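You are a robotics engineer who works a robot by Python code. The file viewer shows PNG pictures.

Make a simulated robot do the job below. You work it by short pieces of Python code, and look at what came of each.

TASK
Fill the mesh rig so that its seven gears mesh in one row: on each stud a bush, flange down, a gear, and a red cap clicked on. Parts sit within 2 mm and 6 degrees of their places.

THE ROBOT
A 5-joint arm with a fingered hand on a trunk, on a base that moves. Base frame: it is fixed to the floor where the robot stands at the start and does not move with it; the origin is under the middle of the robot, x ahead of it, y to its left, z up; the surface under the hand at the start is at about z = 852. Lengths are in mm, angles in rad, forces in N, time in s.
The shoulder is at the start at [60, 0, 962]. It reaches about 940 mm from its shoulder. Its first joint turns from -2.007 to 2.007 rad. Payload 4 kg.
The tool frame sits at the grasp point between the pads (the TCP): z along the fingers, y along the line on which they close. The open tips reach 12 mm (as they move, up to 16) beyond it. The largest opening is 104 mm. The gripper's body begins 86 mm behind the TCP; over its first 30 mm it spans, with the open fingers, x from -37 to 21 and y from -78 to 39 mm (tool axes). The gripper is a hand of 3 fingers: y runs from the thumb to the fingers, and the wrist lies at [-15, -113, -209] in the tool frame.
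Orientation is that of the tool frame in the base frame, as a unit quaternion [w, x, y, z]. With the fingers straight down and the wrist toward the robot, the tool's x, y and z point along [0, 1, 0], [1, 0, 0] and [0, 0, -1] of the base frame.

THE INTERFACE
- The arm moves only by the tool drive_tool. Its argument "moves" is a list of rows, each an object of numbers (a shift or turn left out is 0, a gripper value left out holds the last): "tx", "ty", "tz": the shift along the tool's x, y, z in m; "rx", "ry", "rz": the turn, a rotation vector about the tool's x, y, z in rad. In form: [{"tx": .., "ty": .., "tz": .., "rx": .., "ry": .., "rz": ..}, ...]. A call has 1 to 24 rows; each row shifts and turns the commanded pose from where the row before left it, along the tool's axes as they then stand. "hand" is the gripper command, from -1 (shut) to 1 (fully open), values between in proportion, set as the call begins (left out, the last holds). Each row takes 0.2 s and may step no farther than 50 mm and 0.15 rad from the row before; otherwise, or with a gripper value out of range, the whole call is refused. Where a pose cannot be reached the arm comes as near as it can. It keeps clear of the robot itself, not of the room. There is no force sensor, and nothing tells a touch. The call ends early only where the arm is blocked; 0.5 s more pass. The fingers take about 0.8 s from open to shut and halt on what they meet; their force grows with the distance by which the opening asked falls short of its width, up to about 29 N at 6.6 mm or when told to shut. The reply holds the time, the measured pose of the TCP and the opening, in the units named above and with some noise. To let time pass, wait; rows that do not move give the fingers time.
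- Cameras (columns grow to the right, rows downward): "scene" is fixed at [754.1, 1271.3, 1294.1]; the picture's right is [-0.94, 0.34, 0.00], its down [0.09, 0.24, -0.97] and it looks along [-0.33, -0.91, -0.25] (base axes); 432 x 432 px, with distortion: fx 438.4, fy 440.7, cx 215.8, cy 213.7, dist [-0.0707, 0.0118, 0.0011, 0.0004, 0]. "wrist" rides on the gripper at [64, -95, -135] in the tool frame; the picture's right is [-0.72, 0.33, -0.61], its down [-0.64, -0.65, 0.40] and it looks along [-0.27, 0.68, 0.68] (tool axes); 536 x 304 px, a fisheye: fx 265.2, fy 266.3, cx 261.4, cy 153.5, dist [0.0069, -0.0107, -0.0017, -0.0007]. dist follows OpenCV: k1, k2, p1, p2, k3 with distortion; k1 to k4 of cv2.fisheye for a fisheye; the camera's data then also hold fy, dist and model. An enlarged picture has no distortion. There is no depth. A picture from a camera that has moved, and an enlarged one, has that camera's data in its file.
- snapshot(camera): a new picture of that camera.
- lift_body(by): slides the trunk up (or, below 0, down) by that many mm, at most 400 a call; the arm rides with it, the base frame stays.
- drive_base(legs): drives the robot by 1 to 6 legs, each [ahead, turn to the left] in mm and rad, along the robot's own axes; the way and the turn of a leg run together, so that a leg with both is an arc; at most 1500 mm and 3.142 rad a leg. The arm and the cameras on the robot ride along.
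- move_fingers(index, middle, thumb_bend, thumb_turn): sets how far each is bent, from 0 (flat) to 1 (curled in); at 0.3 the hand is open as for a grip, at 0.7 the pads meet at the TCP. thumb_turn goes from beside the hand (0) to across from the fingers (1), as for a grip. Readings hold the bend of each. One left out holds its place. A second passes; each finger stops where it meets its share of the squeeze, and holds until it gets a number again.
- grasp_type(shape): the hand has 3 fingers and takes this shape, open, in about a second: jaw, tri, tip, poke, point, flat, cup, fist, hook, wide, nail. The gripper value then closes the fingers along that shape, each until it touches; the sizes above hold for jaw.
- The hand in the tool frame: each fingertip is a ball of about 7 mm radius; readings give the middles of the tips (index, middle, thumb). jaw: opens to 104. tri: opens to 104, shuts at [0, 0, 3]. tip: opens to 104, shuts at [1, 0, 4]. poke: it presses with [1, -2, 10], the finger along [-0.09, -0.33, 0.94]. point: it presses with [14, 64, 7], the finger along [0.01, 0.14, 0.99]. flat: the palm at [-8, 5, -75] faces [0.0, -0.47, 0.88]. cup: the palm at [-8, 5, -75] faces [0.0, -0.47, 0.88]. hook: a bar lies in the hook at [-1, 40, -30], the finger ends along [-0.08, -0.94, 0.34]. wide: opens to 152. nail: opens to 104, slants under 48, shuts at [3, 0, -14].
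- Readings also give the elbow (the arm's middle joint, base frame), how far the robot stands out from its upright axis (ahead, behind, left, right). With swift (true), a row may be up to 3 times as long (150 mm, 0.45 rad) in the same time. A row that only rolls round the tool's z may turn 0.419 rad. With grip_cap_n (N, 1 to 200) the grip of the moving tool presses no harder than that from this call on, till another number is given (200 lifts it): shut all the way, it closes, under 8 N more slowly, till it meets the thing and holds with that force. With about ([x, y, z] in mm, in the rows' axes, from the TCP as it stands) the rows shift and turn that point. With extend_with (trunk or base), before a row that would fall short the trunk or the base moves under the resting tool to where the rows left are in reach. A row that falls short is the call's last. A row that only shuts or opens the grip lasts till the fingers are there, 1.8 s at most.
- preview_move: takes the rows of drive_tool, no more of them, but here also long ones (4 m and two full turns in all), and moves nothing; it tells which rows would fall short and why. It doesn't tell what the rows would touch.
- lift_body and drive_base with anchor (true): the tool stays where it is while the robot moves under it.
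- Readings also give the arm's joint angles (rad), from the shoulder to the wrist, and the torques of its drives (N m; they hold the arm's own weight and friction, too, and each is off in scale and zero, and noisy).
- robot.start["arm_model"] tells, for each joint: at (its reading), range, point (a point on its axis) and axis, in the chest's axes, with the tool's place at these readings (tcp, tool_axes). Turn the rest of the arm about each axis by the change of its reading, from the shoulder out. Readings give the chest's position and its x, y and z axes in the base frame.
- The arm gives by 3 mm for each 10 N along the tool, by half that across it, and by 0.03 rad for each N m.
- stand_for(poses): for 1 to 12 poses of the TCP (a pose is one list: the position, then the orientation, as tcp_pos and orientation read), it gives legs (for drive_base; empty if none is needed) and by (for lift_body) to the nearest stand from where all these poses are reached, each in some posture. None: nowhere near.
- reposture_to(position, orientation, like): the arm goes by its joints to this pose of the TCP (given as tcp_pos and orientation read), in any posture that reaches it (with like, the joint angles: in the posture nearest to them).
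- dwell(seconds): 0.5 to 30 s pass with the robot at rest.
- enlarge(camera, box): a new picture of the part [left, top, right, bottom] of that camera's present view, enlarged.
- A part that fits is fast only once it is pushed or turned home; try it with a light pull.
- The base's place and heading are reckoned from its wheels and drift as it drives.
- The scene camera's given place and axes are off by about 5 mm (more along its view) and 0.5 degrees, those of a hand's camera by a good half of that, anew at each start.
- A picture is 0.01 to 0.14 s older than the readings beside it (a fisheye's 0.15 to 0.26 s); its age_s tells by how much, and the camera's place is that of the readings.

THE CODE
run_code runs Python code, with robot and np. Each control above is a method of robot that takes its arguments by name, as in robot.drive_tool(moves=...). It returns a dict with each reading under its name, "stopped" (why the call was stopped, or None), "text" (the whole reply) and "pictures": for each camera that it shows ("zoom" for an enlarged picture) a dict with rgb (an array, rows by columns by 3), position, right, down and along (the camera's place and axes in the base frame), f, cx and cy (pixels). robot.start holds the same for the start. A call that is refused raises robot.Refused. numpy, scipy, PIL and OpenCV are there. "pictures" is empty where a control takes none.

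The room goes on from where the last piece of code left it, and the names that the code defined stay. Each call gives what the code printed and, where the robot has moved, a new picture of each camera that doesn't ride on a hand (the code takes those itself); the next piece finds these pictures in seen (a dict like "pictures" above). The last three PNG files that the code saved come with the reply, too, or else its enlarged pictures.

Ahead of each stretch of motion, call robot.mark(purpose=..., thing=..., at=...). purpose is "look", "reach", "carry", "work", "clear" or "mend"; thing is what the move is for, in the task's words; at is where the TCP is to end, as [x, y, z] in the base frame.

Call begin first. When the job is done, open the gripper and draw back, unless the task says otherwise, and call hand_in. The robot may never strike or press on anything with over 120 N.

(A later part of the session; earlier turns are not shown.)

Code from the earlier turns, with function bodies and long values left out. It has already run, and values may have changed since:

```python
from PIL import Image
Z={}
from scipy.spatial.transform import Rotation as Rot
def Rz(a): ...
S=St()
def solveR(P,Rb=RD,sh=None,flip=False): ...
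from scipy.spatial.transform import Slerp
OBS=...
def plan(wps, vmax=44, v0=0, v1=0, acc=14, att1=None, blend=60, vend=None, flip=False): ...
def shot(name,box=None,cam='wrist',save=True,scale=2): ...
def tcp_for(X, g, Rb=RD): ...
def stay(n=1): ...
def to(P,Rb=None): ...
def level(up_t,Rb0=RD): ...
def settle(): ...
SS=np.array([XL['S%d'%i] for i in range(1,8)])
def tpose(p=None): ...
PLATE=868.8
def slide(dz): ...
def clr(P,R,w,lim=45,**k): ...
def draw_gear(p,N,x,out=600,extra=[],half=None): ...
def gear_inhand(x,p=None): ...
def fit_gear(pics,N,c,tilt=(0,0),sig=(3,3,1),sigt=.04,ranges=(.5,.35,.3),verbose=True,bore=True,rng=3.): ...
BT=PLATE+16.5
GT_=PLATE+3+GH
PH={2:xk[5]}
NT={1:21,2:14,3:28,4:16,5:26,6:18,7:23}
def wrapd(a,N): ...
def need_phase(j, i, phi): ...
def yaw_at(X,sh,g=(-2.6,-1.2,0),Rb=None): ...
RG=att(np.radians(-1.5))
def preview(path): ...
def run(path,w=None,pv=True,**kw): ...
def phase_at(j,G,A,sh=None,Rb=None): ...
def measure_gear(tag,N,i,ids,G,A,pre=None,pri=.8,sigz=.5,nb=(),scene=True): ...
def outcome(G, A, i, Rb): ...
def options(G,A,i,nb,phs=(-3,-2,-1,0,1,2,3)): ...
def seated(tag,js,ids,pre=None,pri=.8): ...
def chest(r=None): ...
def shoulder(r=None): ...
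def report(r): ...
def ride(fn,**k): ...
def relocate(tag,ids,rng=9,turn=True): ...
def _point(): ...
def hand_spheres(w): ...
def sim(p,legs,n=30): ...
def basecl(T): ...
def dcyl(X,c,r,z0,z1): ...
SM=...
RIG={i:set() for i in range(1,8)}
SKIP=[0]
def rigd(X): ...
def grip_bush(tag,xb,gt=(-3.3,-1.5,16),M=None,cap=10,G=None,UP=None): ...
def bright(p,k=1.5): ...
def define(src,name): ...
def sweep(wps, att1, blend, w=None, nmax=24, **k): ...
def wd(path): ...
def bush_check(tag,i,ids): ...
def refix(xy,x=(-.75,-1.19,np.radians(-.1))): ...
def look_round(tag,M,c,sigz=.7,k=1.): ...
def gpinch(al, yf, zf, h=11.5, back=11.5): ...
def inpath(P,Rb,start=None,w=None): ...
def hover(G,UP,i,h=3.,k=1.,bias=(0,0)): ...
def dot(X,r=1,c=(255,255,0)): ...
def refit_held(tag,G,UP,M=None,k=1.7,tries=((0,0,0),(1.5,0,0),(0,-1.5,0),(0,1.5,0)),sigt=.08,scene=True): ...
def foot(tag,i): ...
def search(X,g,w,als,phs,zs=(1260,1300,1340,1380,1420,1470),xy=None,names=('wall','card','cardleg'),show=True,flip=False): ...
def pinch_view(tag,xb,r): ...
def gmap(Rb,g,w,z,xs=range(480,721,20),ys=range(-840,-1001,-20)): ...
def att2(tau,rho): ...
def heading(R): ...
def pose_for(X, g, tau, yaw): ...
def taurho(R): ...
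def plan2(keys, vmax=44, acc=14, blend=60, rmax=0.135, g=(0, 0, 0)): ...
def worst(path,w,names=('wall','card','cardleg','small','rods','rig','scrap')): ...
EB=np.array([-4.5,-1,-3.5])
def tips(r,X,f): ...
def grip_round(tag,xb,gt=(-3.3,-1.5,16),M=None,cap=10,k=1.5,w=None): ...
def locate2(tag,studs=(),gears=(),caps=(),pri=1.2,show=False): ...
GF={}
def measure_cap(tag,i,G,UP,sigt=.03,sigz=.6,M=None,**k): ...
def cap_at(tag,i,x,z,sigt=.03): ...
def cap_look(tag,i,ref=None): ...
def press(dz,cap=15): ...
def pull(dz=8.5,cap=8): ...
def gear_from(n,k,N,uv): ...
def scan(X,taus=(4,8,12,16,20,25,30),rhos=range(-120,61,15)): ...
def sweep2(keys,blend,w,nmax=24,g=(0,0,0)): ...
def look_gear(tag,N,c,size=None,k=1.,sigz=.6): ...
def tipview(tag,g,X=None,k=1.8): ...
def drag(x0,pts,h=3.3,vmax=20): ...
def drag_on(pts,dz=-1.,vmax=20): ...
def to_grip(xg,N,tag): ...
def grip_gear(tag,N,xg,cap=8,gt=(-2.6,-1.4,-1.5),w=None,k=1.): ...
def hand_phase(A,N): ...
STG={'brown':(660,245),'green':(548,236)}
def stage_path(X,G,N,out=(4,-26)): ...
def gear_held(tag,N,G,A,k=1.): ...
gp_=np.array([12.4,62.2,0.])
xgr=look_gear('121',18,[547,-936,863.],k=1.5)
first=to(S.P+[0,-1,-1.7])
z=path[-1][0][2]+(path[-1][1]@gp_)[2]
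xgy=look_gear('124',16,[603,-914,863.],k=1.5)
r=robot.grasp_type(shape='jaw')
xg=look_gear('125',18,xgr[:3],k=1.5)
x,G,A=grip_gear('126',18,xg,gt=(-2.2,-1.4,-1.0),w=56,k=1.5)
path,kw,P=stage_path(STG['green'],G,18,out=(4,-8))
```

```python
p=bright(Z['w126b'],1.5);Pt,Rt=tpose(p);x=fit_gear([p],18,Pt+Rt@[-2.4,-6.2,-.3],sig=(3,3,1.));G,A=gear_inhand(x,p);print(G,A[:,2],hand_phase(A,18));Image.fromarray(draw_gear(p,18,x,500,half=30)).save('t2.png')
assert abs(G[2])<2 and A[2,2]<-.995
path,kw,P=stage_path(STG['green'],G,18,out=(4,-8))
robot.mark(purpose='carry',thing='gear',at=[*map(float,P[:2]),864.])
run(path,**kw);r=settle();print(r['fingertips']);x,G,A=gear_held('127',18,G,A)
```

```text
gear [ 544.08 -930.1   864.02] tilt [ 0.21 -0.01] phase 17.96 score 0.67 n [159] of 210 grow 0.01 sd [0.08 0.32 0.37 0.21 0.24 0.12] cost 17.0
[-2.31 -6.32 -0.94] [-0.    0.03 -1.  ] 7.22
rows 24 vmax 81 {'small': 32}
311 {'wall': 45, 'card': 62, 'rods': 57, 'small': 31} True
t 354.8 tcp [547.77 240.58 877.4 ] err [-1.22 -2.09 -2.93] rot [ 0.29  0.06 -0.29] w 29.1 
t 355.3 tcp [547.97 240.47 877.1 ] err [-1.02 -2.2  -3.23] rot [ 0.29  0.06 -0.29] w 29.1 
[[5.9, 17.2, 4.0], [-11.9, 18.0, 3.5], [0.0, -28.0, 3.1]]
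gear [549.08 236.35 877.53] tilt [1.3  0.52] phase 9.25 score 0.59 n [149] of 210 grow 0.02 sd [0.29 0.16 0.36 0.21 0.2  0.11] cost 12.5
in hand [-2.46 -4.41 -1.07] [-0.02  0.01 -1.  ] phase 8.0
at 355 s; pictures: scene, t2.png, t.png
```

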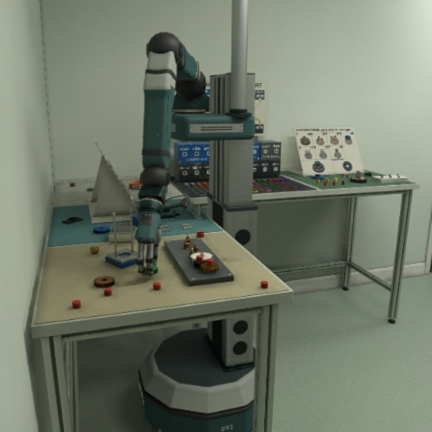

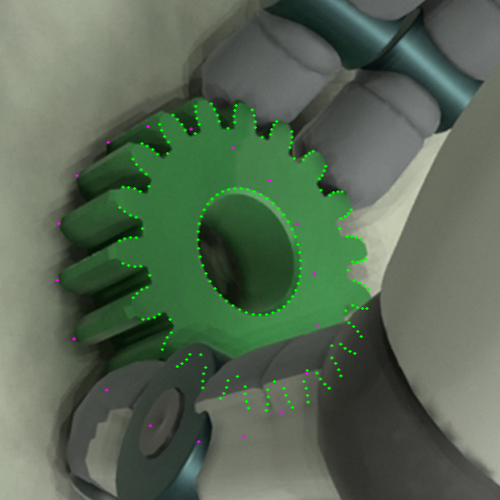

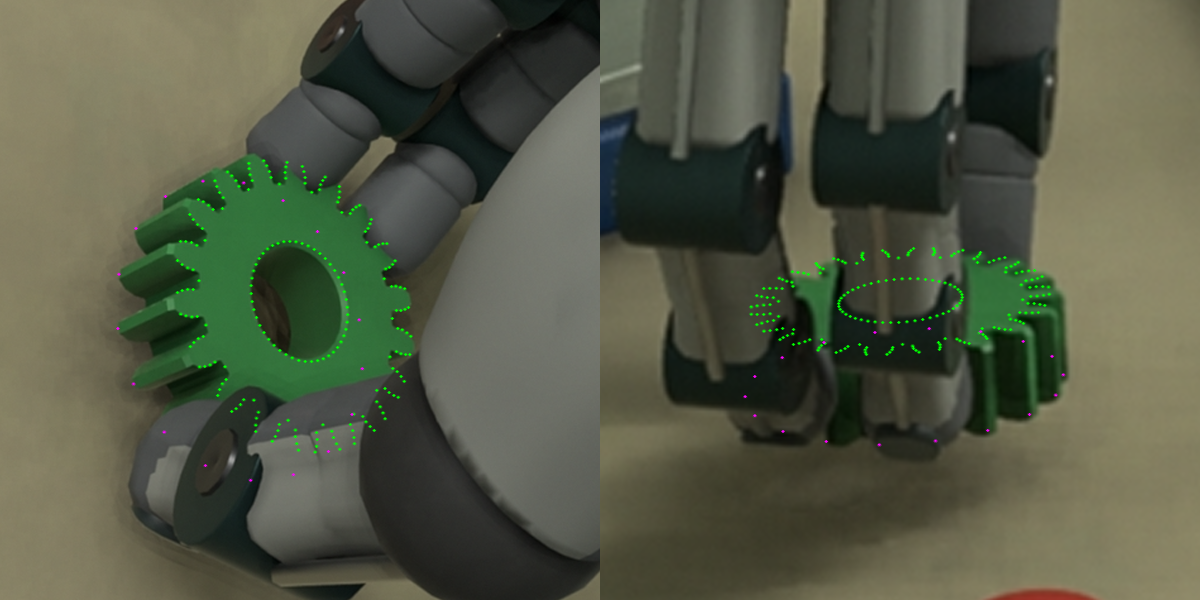

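```python
r=slide(12.4);print(r['joint torques'])
robot.mark(purpose='clear',thing='gear',at=[*map(float,S.P[:2]),920.])
run(stay(1),w=56);xs_=look_gear('128',18,np.r_[x[:2],864.6]);STG['green']=xs_.copy();SM['green']=(xs_[:2],20,865);SM.pop('grey')
P=tcp_for(xgy[:3],[-2.4,-1.4,-1],RG)-EB+[0,0,28]
path,kw=sweep([S.P+[0,4,185],[708,-130,1212],[700,-450,1232],[640,-815,1240],P+[2,-14,120],P],RG,[100,200,160,130,80],w=50)
m=worst(path,50);print(wd(path),m);assert m['card']>=30 and m['rods']>=30
robot.mark(purpose='reach',thing='gear',at=[*map(float,P[:2]),862.])
run(path,**kw);r=robot.dwell(seconds=.7);report(r)
xg=look_gear('129',16,xgy[:3],k=1.5);print('phase in hand',hand_phase(gear_inhand(xg)[1],16))
```

```text
t 356.2 tcp [547.88 241.08 865.4 ] err [-1.12 -1.6  -2.53] rot [ 0.29  0.06 -0.29] w 29.1 
[0.34, -20.38, -0.05, -1.34, 0.19, -0.44, 0.14]
t 358.1 tcp [547.68 240.78 865.2 ] err [-1.32 -1.89 -2.73] rot [ 0.18  0.09 -0.29] w 58.8 
gear [549.22 236.71 864.69] tilt [-0.03  0.07] phase 8.58 score 0.84 n [192] of 210 grow 0.02 sd [0.24 0.13 0.31 0.09 0.09 0.07] cost 16.0
rel [-2.72 -3.39 -0.48]
rows 24 vmax 78 {'small': 11}
312 {'wall': 43, 'card': 42, 'rods': 60, 'small': 11}
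t 363.4 tcp [ 606.76 -913.41  890.7 ] err [-3.56 -1.03 -3.17] rot [-0.03 -0.01 -0.38] w 56.2 
t 364.1 tcp [ 607.55 -913.82  889.2 ] err [-2.77 -1.44 -4.67] rot [-0.03 -0.01 -0.38] w 56.2 
gear [ 602.9  -912.61  862.91] tilt [0.04 0.02] phase 2.83 score 0.68 n [144] of 192 grow -0.0 sd [0.05 0.3  0.4  0.1  0.11 0.09] cost 15.6
rel [-2.52 -5.14 25.48]
phase in hand 22.41
at 364 s; pictures: scene, t.png
```

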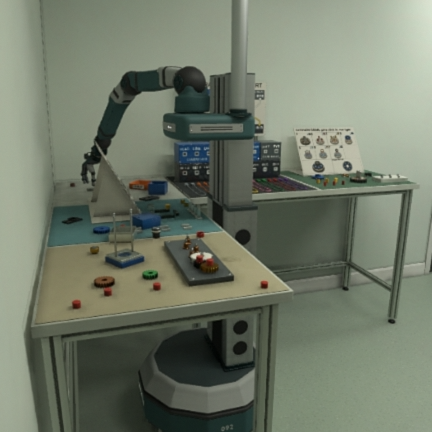

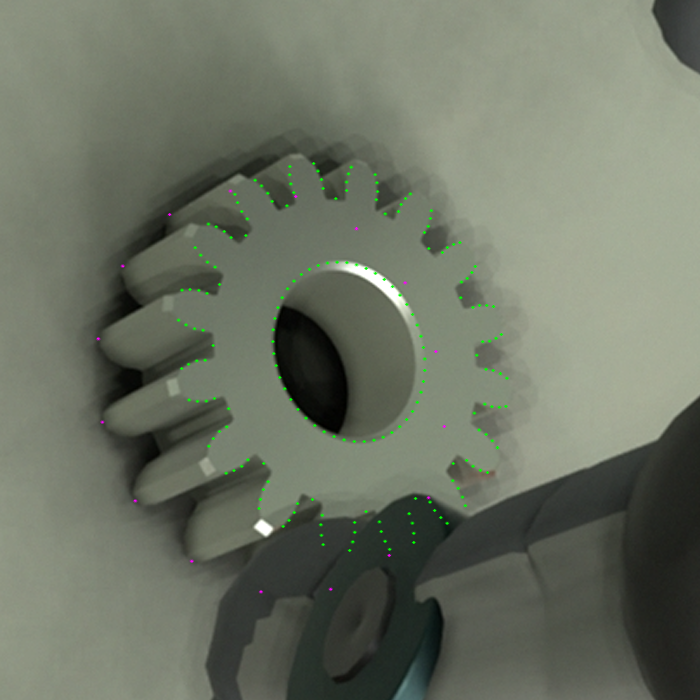

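```python
x,G,A=grip_gear('130',16,xg,gt=(-2.2,-1.6,-1.5),k=1.5)
```

```text
[ -1.48   2.41 -27.06]
t 365.4 tcp [ 604.49 -911.08  862.9 ] err [-4.35 -1.11 -3.91] rot [-0.03 -0.01 -0.36] w 56.2 
t 366.9 tcp [ 604.49 -911.38  863.1 ] err [-4.35 -1.41 -3.71] rot [-0.03 -0.01 -0.36] w 27.6 
[0.61, 0.6, 0.56, 1.0] [[6.5, 17.8, 4.1], [-10.7, 18.5, 4.0], [0.3, -26.8, 3.4]]
gear [ 600.75 -910.73  863.59] tilt [0.08 0.28] phase 8.58 score 0.57 n [133] of 192 grow 0.02 sd [0.06 0.41 0.46 0.26 0.29 0.15] cost 15.5
in hand [-3.02 -4.37 -0.37] [ 0.    0.03 -1.  ] turned 5.74870485251915 phase in hand 5.59
at 367 s; pictures: scene, t.png
```

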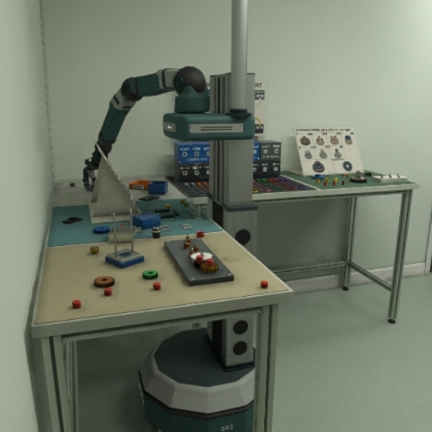

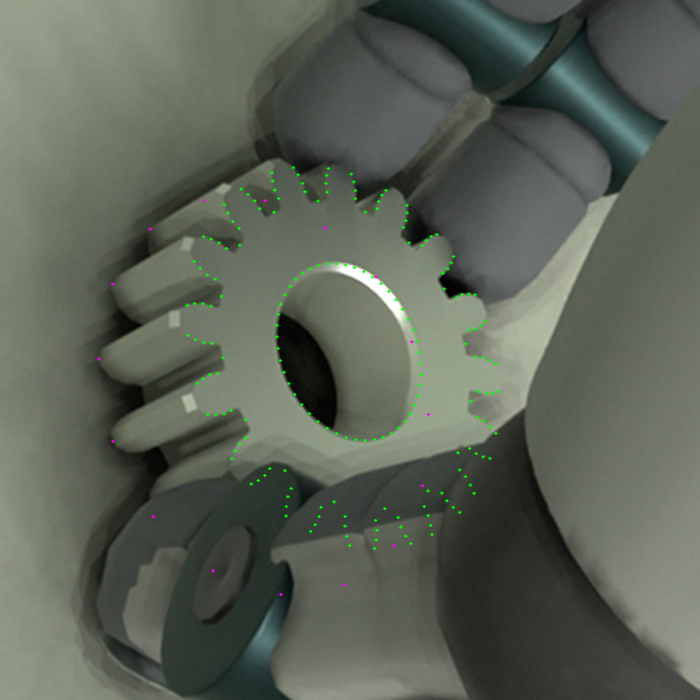

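```python
import copy
RIG0=copy.deepcopy(RIG);sh_=np.array([-50,100,1170.])
for i in(4,5,6,7):
    N=NT[i];SKIP[0]=i;s=f'S{i} N{N}: '
    for yw_ in range(-35,41,5):
        R=Rz(np.radians(yw_))@RG;P=np.r_[SS[i-1,:2],GT_+1.5]-R@[-2.8,-3,-1];hs=hand_spheres((N+9.,-N-18.));X=P+hs[:,:3]@R.T
        keep=RIG[i];RIG[i]=set();d=np.min([dcyl(X,SS[j-1],rr,860,zz)-hs[:,3] for j in range(1,8) if j!=i for rr,zz in[(4,894.5),(7,BT),(10.5,PLATE+3)]+([(NT[j]+2,884.2)] if 'g' in RIG[j] else [])]);RIG[i]=keep
        s+=' %d:%.0f'%(yw_,d)
    print(s);RIG[i]=RIG[i]|{'g'}
RIG=copy.deepcopy(RIG0);SKIP[0]=0
PH[3]=np.radians(2.6);ph=PH[3];NEED={}
for j in(4,5,6,7): NEED[j]=need_phase(j,j-1,ph);ph=np.radians(NEED[j])
print(NEED)
for ys in range(-20,261,20):
    sh=np.array([-50,ys,1170.]);print(ys,round(yaw_at(SS[3],sh),1),round(wrapd(phase_at(4,G,A,sh,level(A[:,2],RG))-NEED[4],16),1),end=' | ')
p=shot('s131',[215,270,315,370],'scene',scale=2)
```

```text
S4 N16:  -35:-12 -30:-12 -25:-9 -20:-7 -15:-4 -10:-1 -5:1 0:4 5:7 10:9 15:10 20:7 25:5 30:3 35:0 40:-3
S5 N26:  -35:0 -30:4 -25:7 -20:10 -15:13 -10:12 -5:9 0:5 5:2 10:-1 15:-5 20:-8 25:-10 30:-10 35:-10 40:-10
S6 N18:  -35:-12 -30:-12 -25:-10 -20:-7 -15:-4 -10:-1 -5:2 0:5 5:7 10:10 15:13 20:13 25:10 30:8 35:5 40:2
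S7 N23:  -35:20 -30:23 -25:20 -20:18 -15:15 -10:12 -5:9 0:6 5:3 10:0 15:-3 20:-6 25:-9 30:-11 35:-11 40:-11
{4: np.float64(15.940220194515174), 5: np.float64(7.018756693216041), 6: np.float64(17.539990681254025), 7: np.float64(1.333160917288886)}
-20 21.2 10.6 | 0 19.1 8.5 | 20 16.9 6.3 | 40 14.7 4.1 | 60 12.4 1.8 | 80 10.0 -0.6 | 100 7.6 -2.9 | 120 5.2 -5.4 | 140 2.8 -7.8 | 160 0.4 -10.2 | 180 -2.1 9.8 | 200 -4.5 7.4 | 220 -6.9 5.0 | 240 -9.3 2.6 | 260 -11.7 0.2 |
at 367 s; pictures: s131.png
```

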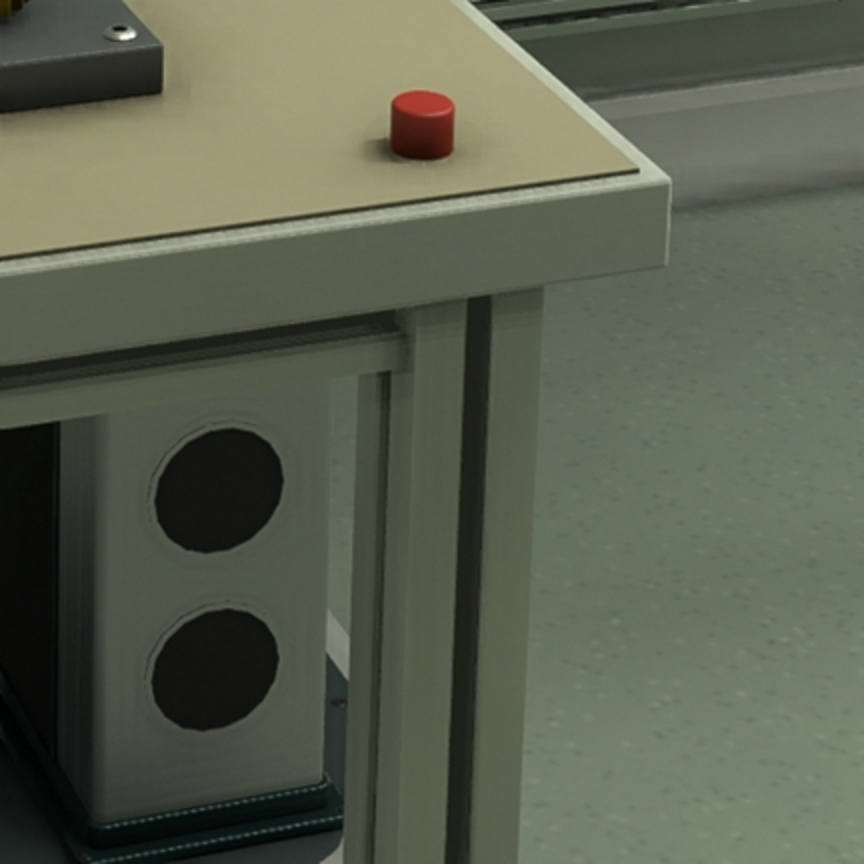

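```python
path=plan([S.P+[-4,-14,150],[520,-850,1140],[418,-718,1150]],vmax=46,acc=14,blend=[100,90]);m=worst(path,30);print(len(path),m,wd(path));assert m['card']>=30
robot.mark(purpose='carry',thing='gear',at=[422.,178.,886.])
run(path);r=settle();print(r['joint angles']);x,G,A=gear_held('132',16,G,A,k=1.4)
c0,A0=chest();p0=(c0[0],c0[1],np.arctan2(A0[1,0],A0[0,0]));print(p0)
for ys in (60,80,100): print(ys,round(wrapd(phase_at(4,G,A,np.array([-30,ys,1170.]),level(A[:,2],RG))-NEED[4],16),1))
```

```text
13 {'card': 36} 343
t 370.2 tcp [ 414.02 -720.12 1147.  ] err [-3.98 -2.12 -3.  ] rot [-0.01  0.08 -0.34] w 26.0 
t 370.7 tcp [ 413.93 -720.02 1147.  ] err [-4.07 -2.02 -3.  ] rot [ 0.09  0.21 -0.35] w 26.0 
[1.278, 0.328, 0.0, 2.328, 0.0, -0.185, -0.003]
gear [ 410.81 -716.86 1146.49] tilt [ 1.14 -0.42] phase 22.45 score 0.51 n [131] of 192 grow -0.01 sd [0.11 0.33 0.39 0.28 0.27 0.15] cost 16.3
in hand [-1.6  -4.23 -0.55] [-0.01  0.04 -1.  ] phase 7.89
(np.float64(224.97981956542347), np.float64(-273.15570448612885), np.float64(-0.043164717186834664))
60 5.8
80 3.4
100 0.9
at 371 s; pictures: scene, t.png
```

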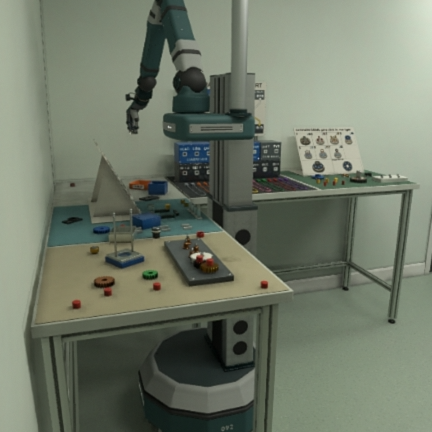

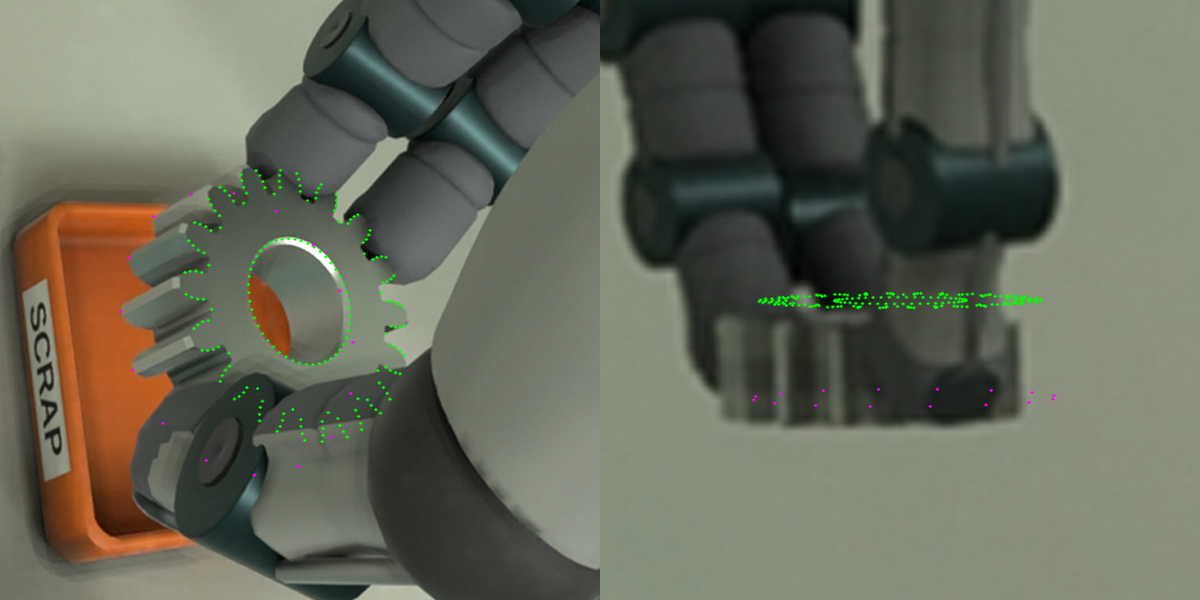

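```python
legs=[[-314,0.],[0,float(np.radians(80)+.043)],[305,0.]];T=sim(p0,legs);print(T[-1],basecl(T))
r=ride(robot.drive_base,legs=legs);print(r['text'][-120:]);assert not r['stopped']
print(S.P,clr(S.P-[0,0,170],S.R,30,sh=shoulder()[0]-[0,0,170],lim=80))
```

```text
[-35.72  40.75   1.4 ] [38. 70. 20.]
t 378.2 tcp [ 456.94  148.68 1145.9 ] err [ 0.91 -4.57 -5.1 ] rot [-0.23  0.03 -0.33] w 25.4 
base [-3.7, 39.6, 1.368] shoulder (array([  -2.65,   99.26, 1340.8 ]), np.float64(1.3525084013987165))
st position: [-6.0, 42.3, 1340.8]
chest axes: [[0.2035, 0.9791, -0.0007], [-0.9791, 0.2035, 0.0], [0.0002, 0.0006, 1.0]]
[ 456.02  153.25 1151.  ] {'rods': 72, 'rig': 78}
at 378 s; pictures: scene
```

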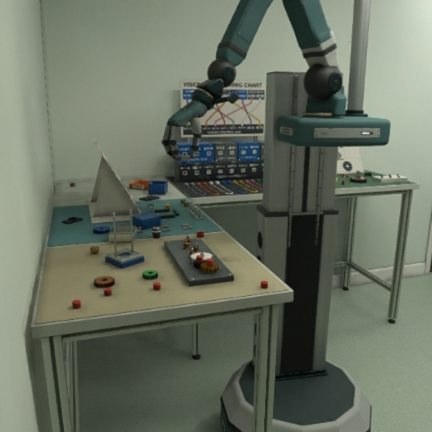

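```python
r=ride(robot.lift_body,by=-170);settle();shot('w133')
relocate('133',[4,5,6,7],rng=16)
```

```text
t 380.9 tcp [456.93 148.18 977.2 ] err [-0.06 -2.95 -3.5 ] rot [-0.15  0.12 -0.33] w 25.4 
base [-3.7, 39.5, 1.368] shoulder (array([  -1.68,   97.15, 1170.5 ]), np.float64(1.3525084013987165))
t 381.4 tcp [456.53 148.29 976.9 ] err [-0.46 -2.85 -3.8 ] rot [-0.15  0.12 -0.33] w 25.4 
 coarse [ 15.5 -16.    0. ] 0.48
 stud 4 [ 16.12 -15.71   0.  ] 4.34 0.29 False
 stud 5 [ 16.46 -15.59   0.  ] 4.0 0.02 True
 stud 6 [ 14.68 -16.41   0.  ] 3.99 0.04 True
 stud 7 [ 15.49 -15.7    0.  ] 4.2 0.28 False
 fix [-18.41  15.34] 2.3888655944739954 z -0.2865205934500849 cost 9.4
odo [-26.02   7.83] 1.623301189572548
at 381 s; pictures: scene, w133.png, t2.png
```

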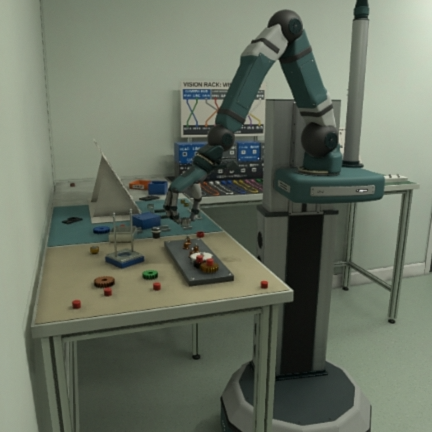

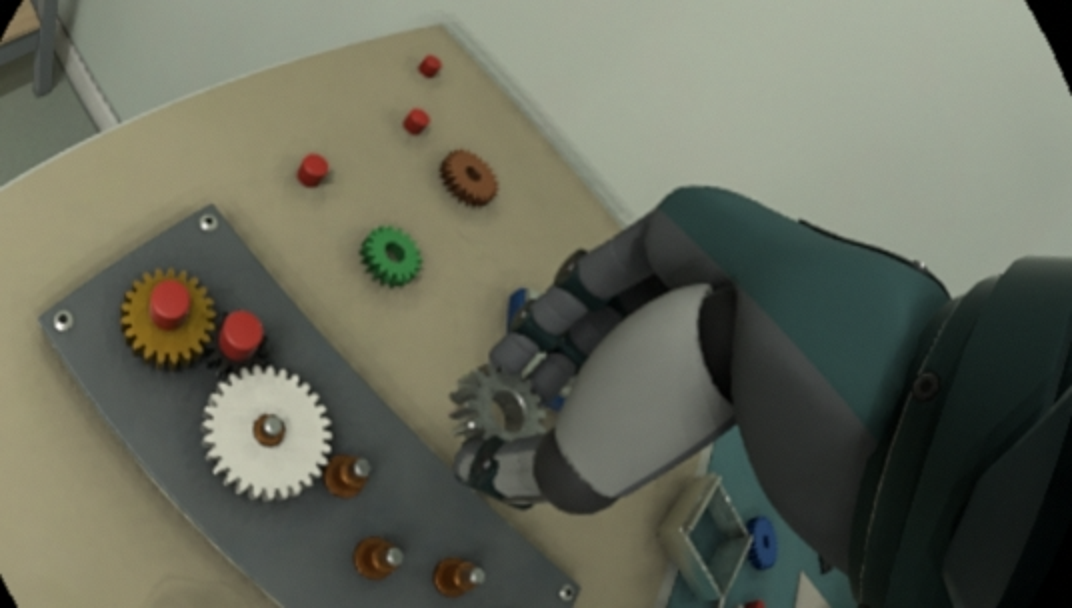

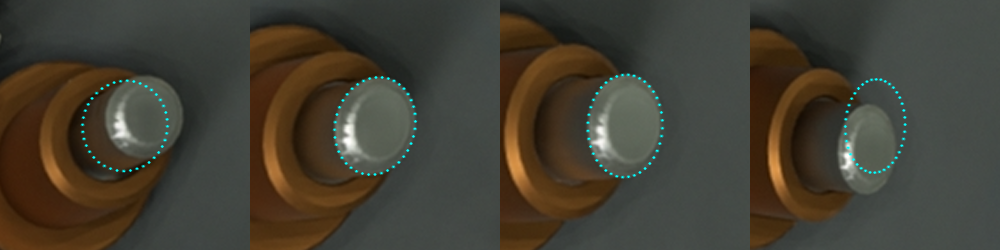

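```python
relocate('133b',[3,4,5,6,7],rng=4)
A_,d=locate2('133c',studs=[4,5,6,7],gears=[1,3],caps=[1,2],show=True);print(shoulder(),S.P)
xg=look_gear('133d',18,STG['green'][:3]);print(STG['green'])
```

```text
coarse [ 0.25 -0.25  0.  ] 0.82
 stud 3 [ 0.37 -0.25  0.  ] 4.05 0.03 True
 stud 4 [ 0.19 -0.26  0.  ] 4.01 0.02 True
 stud 5 [ 0.17 -0.15  0.  ] 4.0 0.02 True
 stud 6 [ 0.05 -0.08  0.  ] 3.94 0.07 True
 stud 7 [ 0.06 -0.17  0.  ] 4.0 0.02 True
 fix [-0.31  0.25] 0.11275544184503615 z 0.18357239413918824 cost 1.5
odo [-26.34   8.03] 1.736056631417584
gear [407.15 285.67 883.8 ] tilt [-0.   -0.01] phase 12.83 score 0.82 n [194] of 237 grow 0.12 sd [0.02 0.02 0.01 0.06 0.06 0.04] cost 10.5
gear [405.14 216.72 883.8 ] tilt [ 0.   -0.03] phase 2.57 score 0.98 n [256] of 300 grow 0.16 sd [0.02 0.02 0.01 0.06 0.06 0.03] cost 21.3
 camera shift [-0.11  0.2   0.51] [('stud', 4, 0.12), ('stud', 5, 0.11), ('stud', 6, 0.01), ('stud', 7, 0.13), ('gear', 1, 0.08), ('gear', 3, 0.65), ('cap', 1, 0.27), ('cap', 2, 0.33)]
(array([ -16.94,   94.8 , 1170.5 ]), np.float64(1.3961699251196364)) [439.24 168.77 980.7 ]
gear [548.89 237.67 864.62] tilt [0.04 0.03] phase 8.67 score 0.85 n [187] of 210 grow 0.08 sd [0.4  0.04 0.45 0.1  0.1  0.09] cost 22.7
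rel [ 56.86 114.45 114.62]
[549.22 236.71 864.69  -0.     0.     0.15]
at 381 s; pictures: t.png
```

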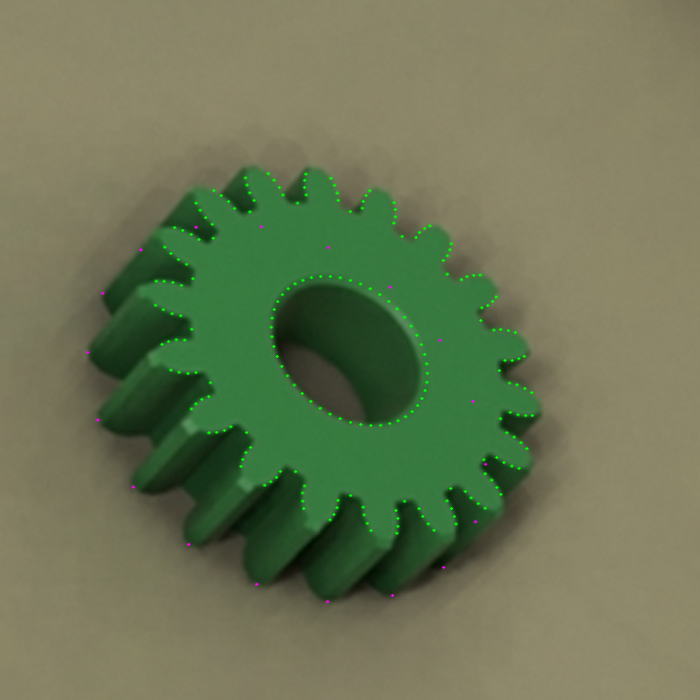

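```python
PH[3]=GF[3][5];PH[1]=GF[1][5];x,G,A=gear_held('134',16,G,A)
def stand_scan(i,G,A,ds=range(-120,121,20)):
    sh,h=shoulder();need=need_phase(i,i-1,PH[i-1]);Rb=level(A[:,2],RG);out=[]
    for d in ds:
        s=sh+d*np.array([np.cos(h),np.sin(h),0]);out.append((d,wrapd(phase_at(i,G,A,s,Rb)-need,NT[i]),yaw_at(SS[i-1],s,G,Rb)))
    print(' | '.join('%d: err %.1f yaw %.1f'%o for o in out));return out
o=stand_scan(4,G,A,range(-20,61,10))
```

```text
gear [435.6  164.44 976.9 ] tilt [1.75 0.52] phase 16.28 score 0.53 n [136] of 192 grow -0.02 sd [0.29 0.15 0.36 0.26 0.26 0.14] cost 13.6
in hand [-2.22 -4.12 -0.52] [-0.03  0.03 -1.  ] phase 9.23
-20: err 7.2 yaw 14.0 | -10: err 6.0 yaw 12.8 | 0: err 4.8 yaw 11.6 | 10: err 3.6 yaw 10.4 | 20: err 2.3 yaw 9.1 | 30: err 1.0 yaw 7.9 | 40: err -0.2 yaw 6.6 | 50: err -1.5 yaw 5.3 | 60: err -2.8 yaw 4.0
at 381 s; pictures: t.png
```

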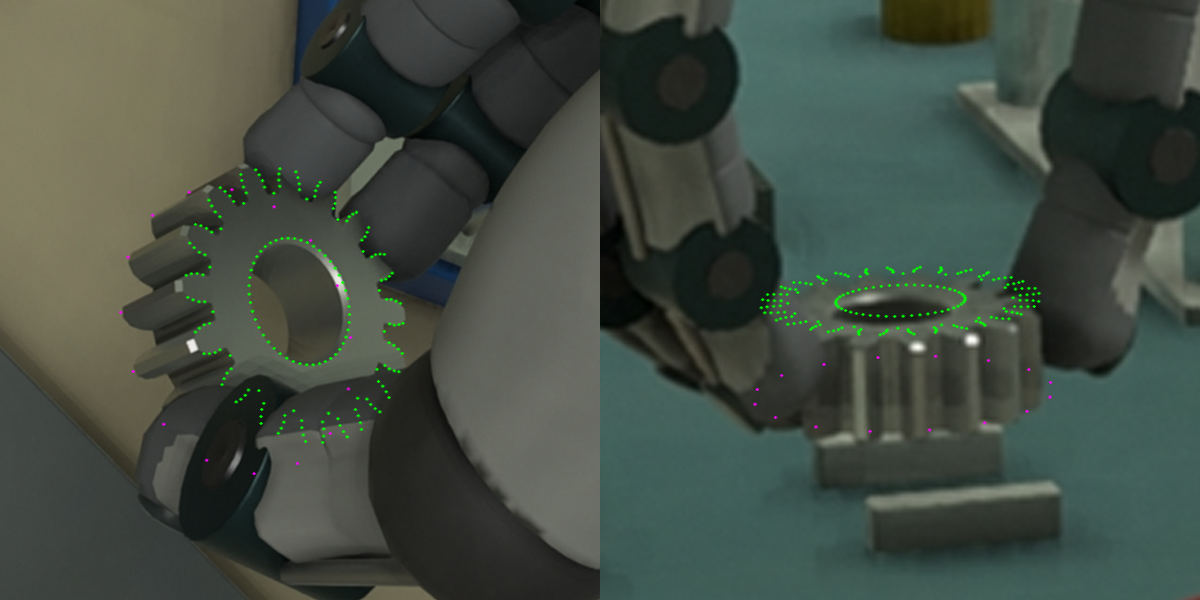

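```python
r=ride(robot.drive_base,legs=[[40,0]]);ER=np.array([-.4,-2.5,-3.6]);SKIP[0]=4
Rb=level(A[:,2],RG);P=tcp_for([*SS[3,:2],913.],G,Rb)-ER
path=plan([P+[0,0,22],P],att1=Rb,blend=15,acc=12);print(len(path),worst(path,30));run(path);r=settle()
relocate('135',[3,5,6,7],rng=5,turn=False)
x,G,A=measure_gear('135m',16,4,[3,5,6],G,A,nb=[3])
```

```text
t 382.5 tcp [447.19 206.27 976.2 ] err [ 1.81 -3.16 -3.9 ] rot [-0.23  0.02 -0.3 ] w 25.4 
base [0.6, 84.6, 1.365] shoulder (array([ -10.85,  135.7 , 1169.9 ]), np.float64(1.3956600521361038))
5 {'rig': 22}
t 384.0 tcp [424.65 177.47 912.5 ] err [ 0.95 -3.32 -3.63] rot [ 0.02  0.12 -0.64] w 25.4 
t 384.5 tcp [424.65 177.37 912.6 ] err [ 0.96 -3.42 -3.53] rot [ 0.02  0.12 -0.64] w 25.4 
 coarse [-0.25 -1.    0.  ] 0.73
 stud 3 [-1.48 -1.14  0.  ] 4.64 0.22 False
 stud 5 [ 0.36 -1.03  0.  ] 4.02 0.03 True
 stud 6 [ 0.36 -1.11  0.  ] 4.03 0.04 True
 stud 7 [ 0.28 -1.08  0.  ] 4.03 0.04 True
 fix [-0.27  0.98] 0.00758728349143125 z -0.11311121373016883 cost 0.4
odo [-26.62   9.01] 1.7436439149090155
 stud 3 [ 0.21 -0.07  0.  ] 4.08 0.09 False
 stud 5 [ 0.08 -0.01  0.  ] 4.02 0.02 True
 stud 6 [ 0.07 -0.14  0.  ] 4.03 0.03 True
 camera shift [ 0.02 -0.04 -0.15]
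gear [421.46 175.57 912.05] tilt [0.27 0.37] phase 13.66 score 0.57 n [135] of 192 grow -0.01 sd [0.28 0.16 0.35 0.26 0.25 0.14] cost 13.2
scene scan: lower by 0.5 [0.05 0.06 0.05 0.05 0.09 0.15 0.23 0.33 0.41 0.39 0.3  0.24 0.18 0.12]
in hand [-1.96 -3.85  0.13] [-0.04  0.03 -1.  ] turned -1.66 offset of bottom [ 2.35 -0.24  6.27]
mesh error to 3 -2.33 deg
at 384 s; pictures: scene, t2.png, t.png
```

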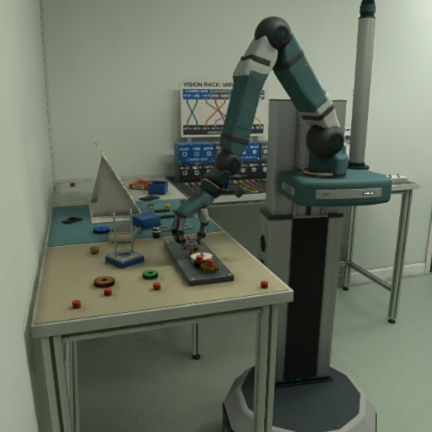

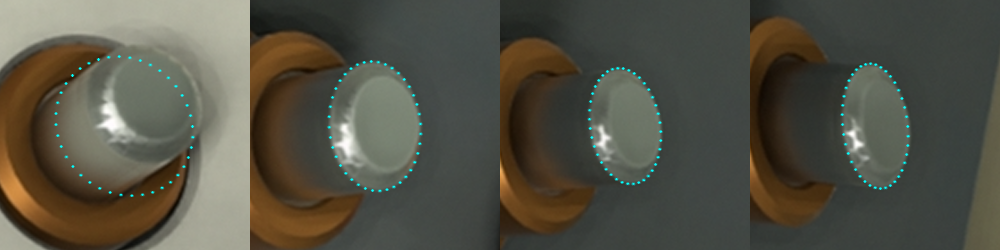

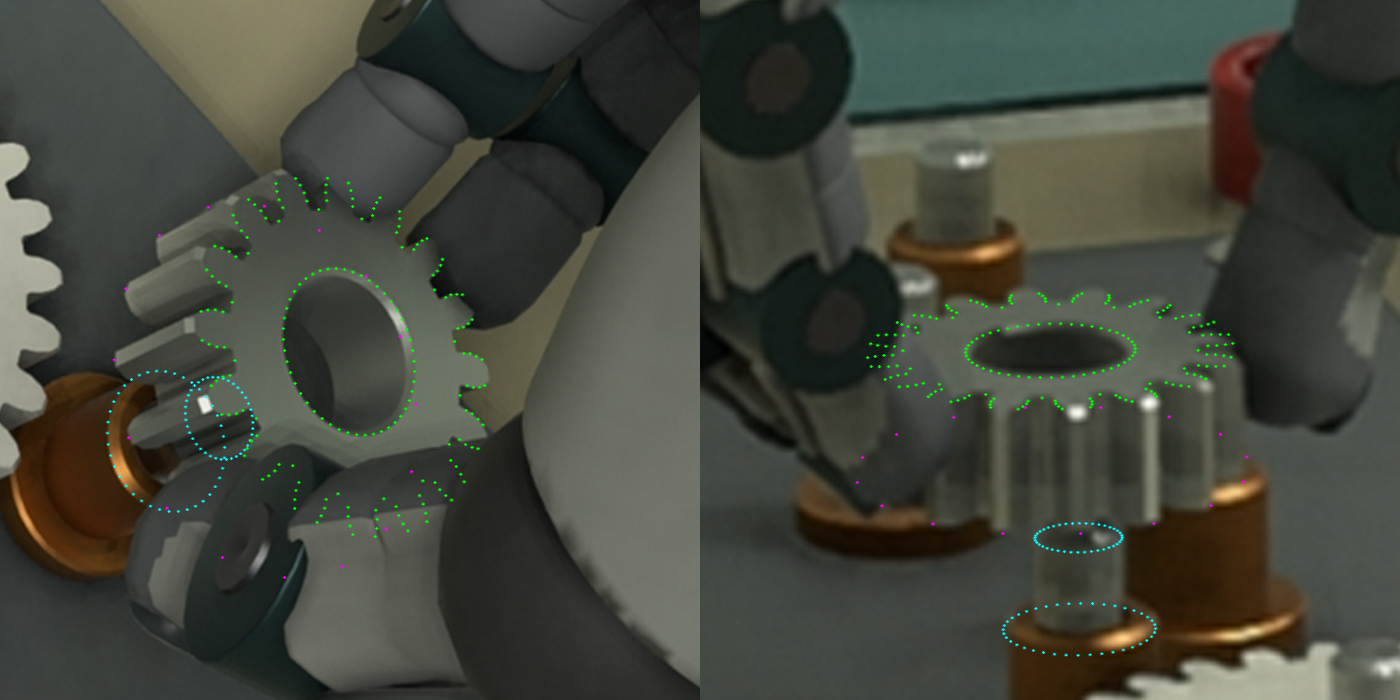

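```python
op=options(G,A,4,[3],phs=(-2,-1.5,-1,0,1,1.5,2))
```

```text
lean -2 tilt 2.0 mesh [np.float64(1.09)]
lean -1.5 tilt 1.5 mesh [np.float64(0.4)]
lean -1 tilt 1.0 mesh [np.float64(-0.3)]
lean 0 tilt 0.0 mesh [np.float64(-1.7)]
lean 1 tilt 1.0 mesh [np.float64(-3.1)]
lean 1.5 tilt 1.5 mesh [np.float64(-3.8)]
lean 2 tilt 2.0 mesh [np.float64(-4.5)]
at 384 s; pictures: none, as the robot has not moved
```

```python
def gear_hover(G,A,i,Rb,h=3.2):
    Pn,t,a=outcome(G,A,i,Rb);P0=S.P.copy();d=Pn+[0,0,h]-P0;sl=Slerp([0,1],Rot.from_matrix([S.Rb,Rb]))
    path=to(P0+d*[.6,.6,.15],sl(.6).as_matrix())+to(P0+d*[1,1,.45],Rb)+to(P0+d*[1,1,.85],Rb)+to(P0+d,Rb);run(path);return settle()
op=options(G,A,4,[3],phs=(-1.2,));gear_hover(G,A,4,op[-1.2])
x,G,A=measure_gear('136',16,4,[5,6,7],G,A,nb=[3])
xw=look_gear('136w',28,np.r_[SS[2,:2],GT_+.5]) if 0 else None
```

```text
lean -1.2 tilt 1.2 mesh [np.float64(-0.02)]
t 385.8 tcp [422.59 178.   902.1 ] err [ 1.74 -4.47 -2.95] rot [-0.08  0.16 -0.53] w 25.3 
t 386.3 tcp [422.48 178.09 902.1 ] err [ 1.63 -4.37 -2.95] rot [-0.08  0.16 -0.53] w 25.3 
 stud 5 [ 1.48 -1.73  0.  ] 4.05 0.03 True
 stud 6 [ 1.48 -1.89  0.  ] 4.04 0.04 True
 stud 7 [ 1.35 -1.95  0.  ] 4.06 0.04 True
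 camera shift [-0.88  1.08 -0.78]
gear [419.15 175.55 900.14] tilt [-1.41 -0.09] phase 17.64 score 0.55 n [132] of 192 grow 0.02 sd [0.3  0.16 0.35 0.25 0.25 0.15] cost 13.6
scene scan: lower by -0.2 [0.08 0.07 0.09 0.13 0.22 0.37 0.44 0.39 0.27 0.21 0.17 0.13 0.11 0.08]
in hand [-2.39 -3.81 -0.1 ] [-0.04  0.03 -1.  ] turned 1.6 offset of bottom [-0.43 -0.3  -4.93]
mesh error to 3 1.65 deg
at 386 s; pictures: scene, t.png
```

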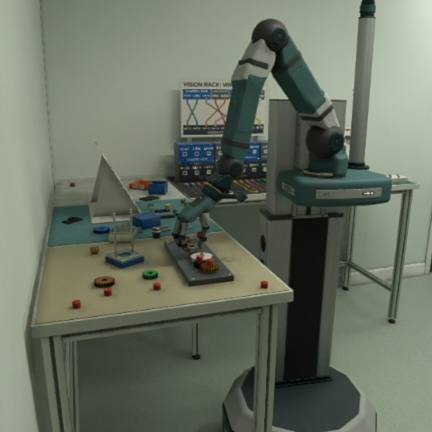

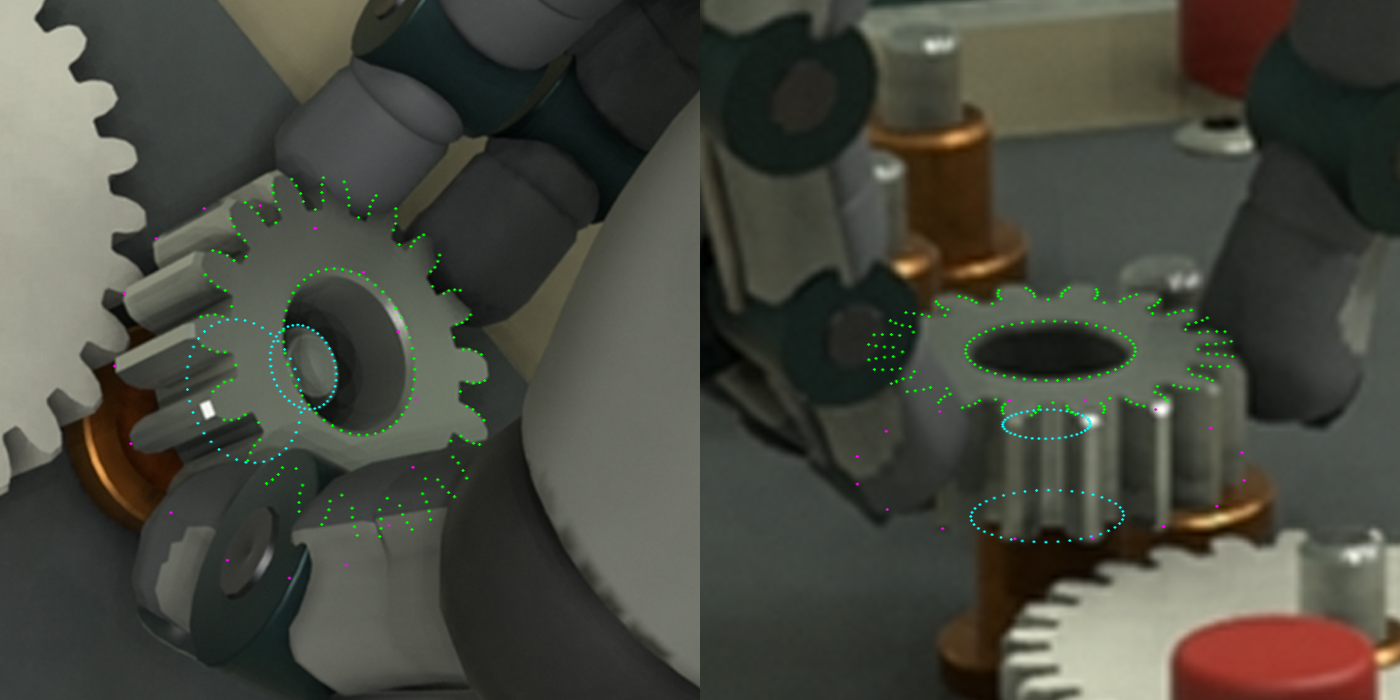

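```python
op=options(G,A,4,[3],phs=(-.6,-.3,0))
def gear_down(G,A,i,Rb,depth=5.,bias=(0,0)):
    Pn,t,a=outcome(G,A,i,Rb);Pn=Pn+[*bias,0];h=S.P[2]-Pn[2];path=[]
    for z in(min(h-.5,2.2),.9,-.6,-2.2,-3.8,-depth): path+=to(Pn+[0,0,z],Rb)
    r=run(path);print(r['joint torques']);return r
print(S.r['joint torques']);gear_down(G,A,4,op[-.3]);settle()
x,G1,A1=measure_gear('137',16,4,[5,6,7],G,A,nb=[3]);print('slip',G1-G)
```

```text
lean -0.6 tilt 0.6 mesh [np.float64(0.55)]
lean -0.3 tilt 0.3 mesh [np.float64(0.13)]
lean 0 tilt 0.0 mesh [np.float64(-0.28)]
[0.51, -14.28, 0.27, -2.09, 0.21, -0.62, 0.15]
t 387.7 tcp [422.88 178.11 894.5 ] err [ 1.51 -4.34 -2.56] rot [-0.35  0.02 -0.05] w 25.3 
[0.77, -14.19, -0.15, -2.1, 0.2, -0.77, 0.16]
t 388.2 tcp [422.78 178.2  894.6 ] err [ 1.41 -4.24 -2.46] rot [-0.35  0.02 -0.05] w 25.3 
 stud 5 [ 0.79 -1.35  0.  ] 4.05 0.04 True
 stud 6 [ 0.88 -1.72  0.  ] 4.06 0.05 True
 stud 7 [ 0.72 -2.05  0.  ] 4.09 0.05 True
 camera shift [-0.02  0.59 -1.07]
gear [419.61 174.89 892.71] tilt [-0.04 -0.19] phase 16.3 score 0.56 n [131] of 192 grow 0.01 sd [0.3  0.16 0.35 0.26 0.24 0.14] cost 12.7
scene scan: lower by 0.1 [0.02 0.04 0.05 0.07 0.13 0.22 0.31 0.35 0.29 0.18 0.13 0.1  0.06 0.04]
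in hand [-2.42 -3.77  0.03] [-0.05  0.04 -1.  ] turned -0.04 offset of bottom [  0.3   -0.8  -12.66]
mesh error to 3 0.32 deg
slip [-0.03  0.05  0.14]
at 388 s; pictures: scene, t.png
```

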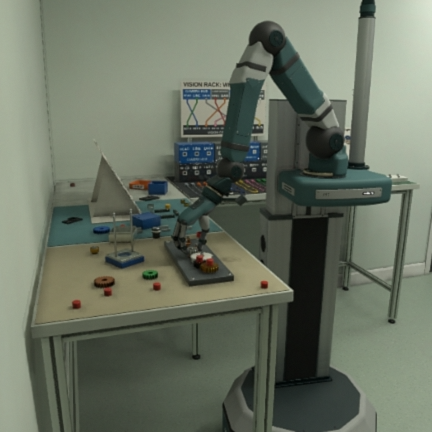

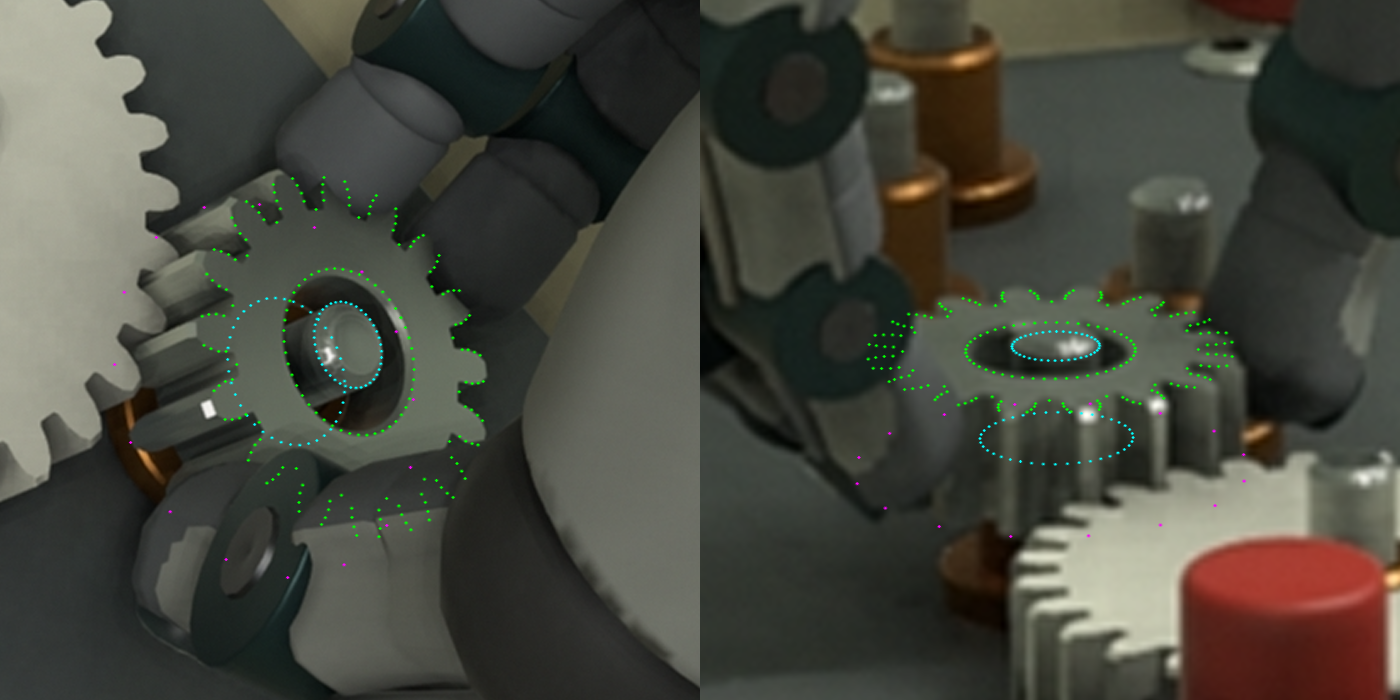

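```python
r=slide(7.3);print(r['joint torques'])
robot.mark(purpose='clear',thing='gear',at=[*map(float,S.P[:2]),930.])
run(stay(1),w=48);RIG[4].add('g');SKIP[0]=0;seated('138',[4,3],[5,6,7],pri=1.2)
print(np.degrees(PH[4])%22.5,need_phase(4,3,PH[3]))
SM.pop('blue');EN=np.array([-1,-2,-3.])
P=tcp_for([625.3,-193.7,864.8],[-2.4,-1.4,-1],RG)-EN+[0,0,28];print(P,clr(P+EN-[0,0,28],solveR(P,RG),70,lim=60))
path=plan([S.P+[0,0,95],[500,-70,1010],P+[-8,4,70],P],att1=RG,blend=[60,120,50],vmax=48,acc=15);print(len(path),worst(path,70,tuple(OBS)),preview(path))
```

```text
t 388.9 tcp [423.52 176.93 887.  ] err [ 2.15 -5.52 -2.76] rot [-0.26 -0.05 -0.04] w 25.3 
[0.9, -14.46, 0.19, -2.38, 0.13, -0.79, 0.08]
t 390.2 tcp [423.52 176.83 887.1 ] err [ 2.15 -5.62 -2.66] rot [-0.26 -0.05 -0.04] w 47.3 
 stud 5 [ 0.25 -0.59  0.  ] 4.12 0.08 True
 stud 6 [ 0.33 -0.98  0.  ] 4.07 0.05 True
 stud 7 [ 0.17 -1.27  0.  ] 4.09 0.06 True
 camera shift [ 0.48 -0.09 -0.95]
gear [419.51 174.87 884.5 ] tilt [-0.01  0.01] phase 16.14 score 0.85 n [173] of 192 grow 0.03 sd [0.27 0.15 0.32 0.18 0.18 0.11] cost 12.2
 stud 4 off [ 0.08 -0.78  0.7 ]
gear [405.09 216.47 884.36] tilt [ 0.05 -0.04] phase 2.51 score 0.94 n [290] of 300 grow 0.06 sd [0.14 0.03 0.2  0.09 0.09 0.04] cost 12.9
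 stud 3 off [ 0.54 -0.66  0.56]
16.137538300687872 16.091836982522167
[ 628.69 -190.26  894.84] {'tray': 20, 'bars': 32, 'small': 30}
15 {'rods': 62, 'tray': 21, 'rig': 14, 'bars': 44, 'small': 40} True
at 390 s; pictures: scene, t.png
```

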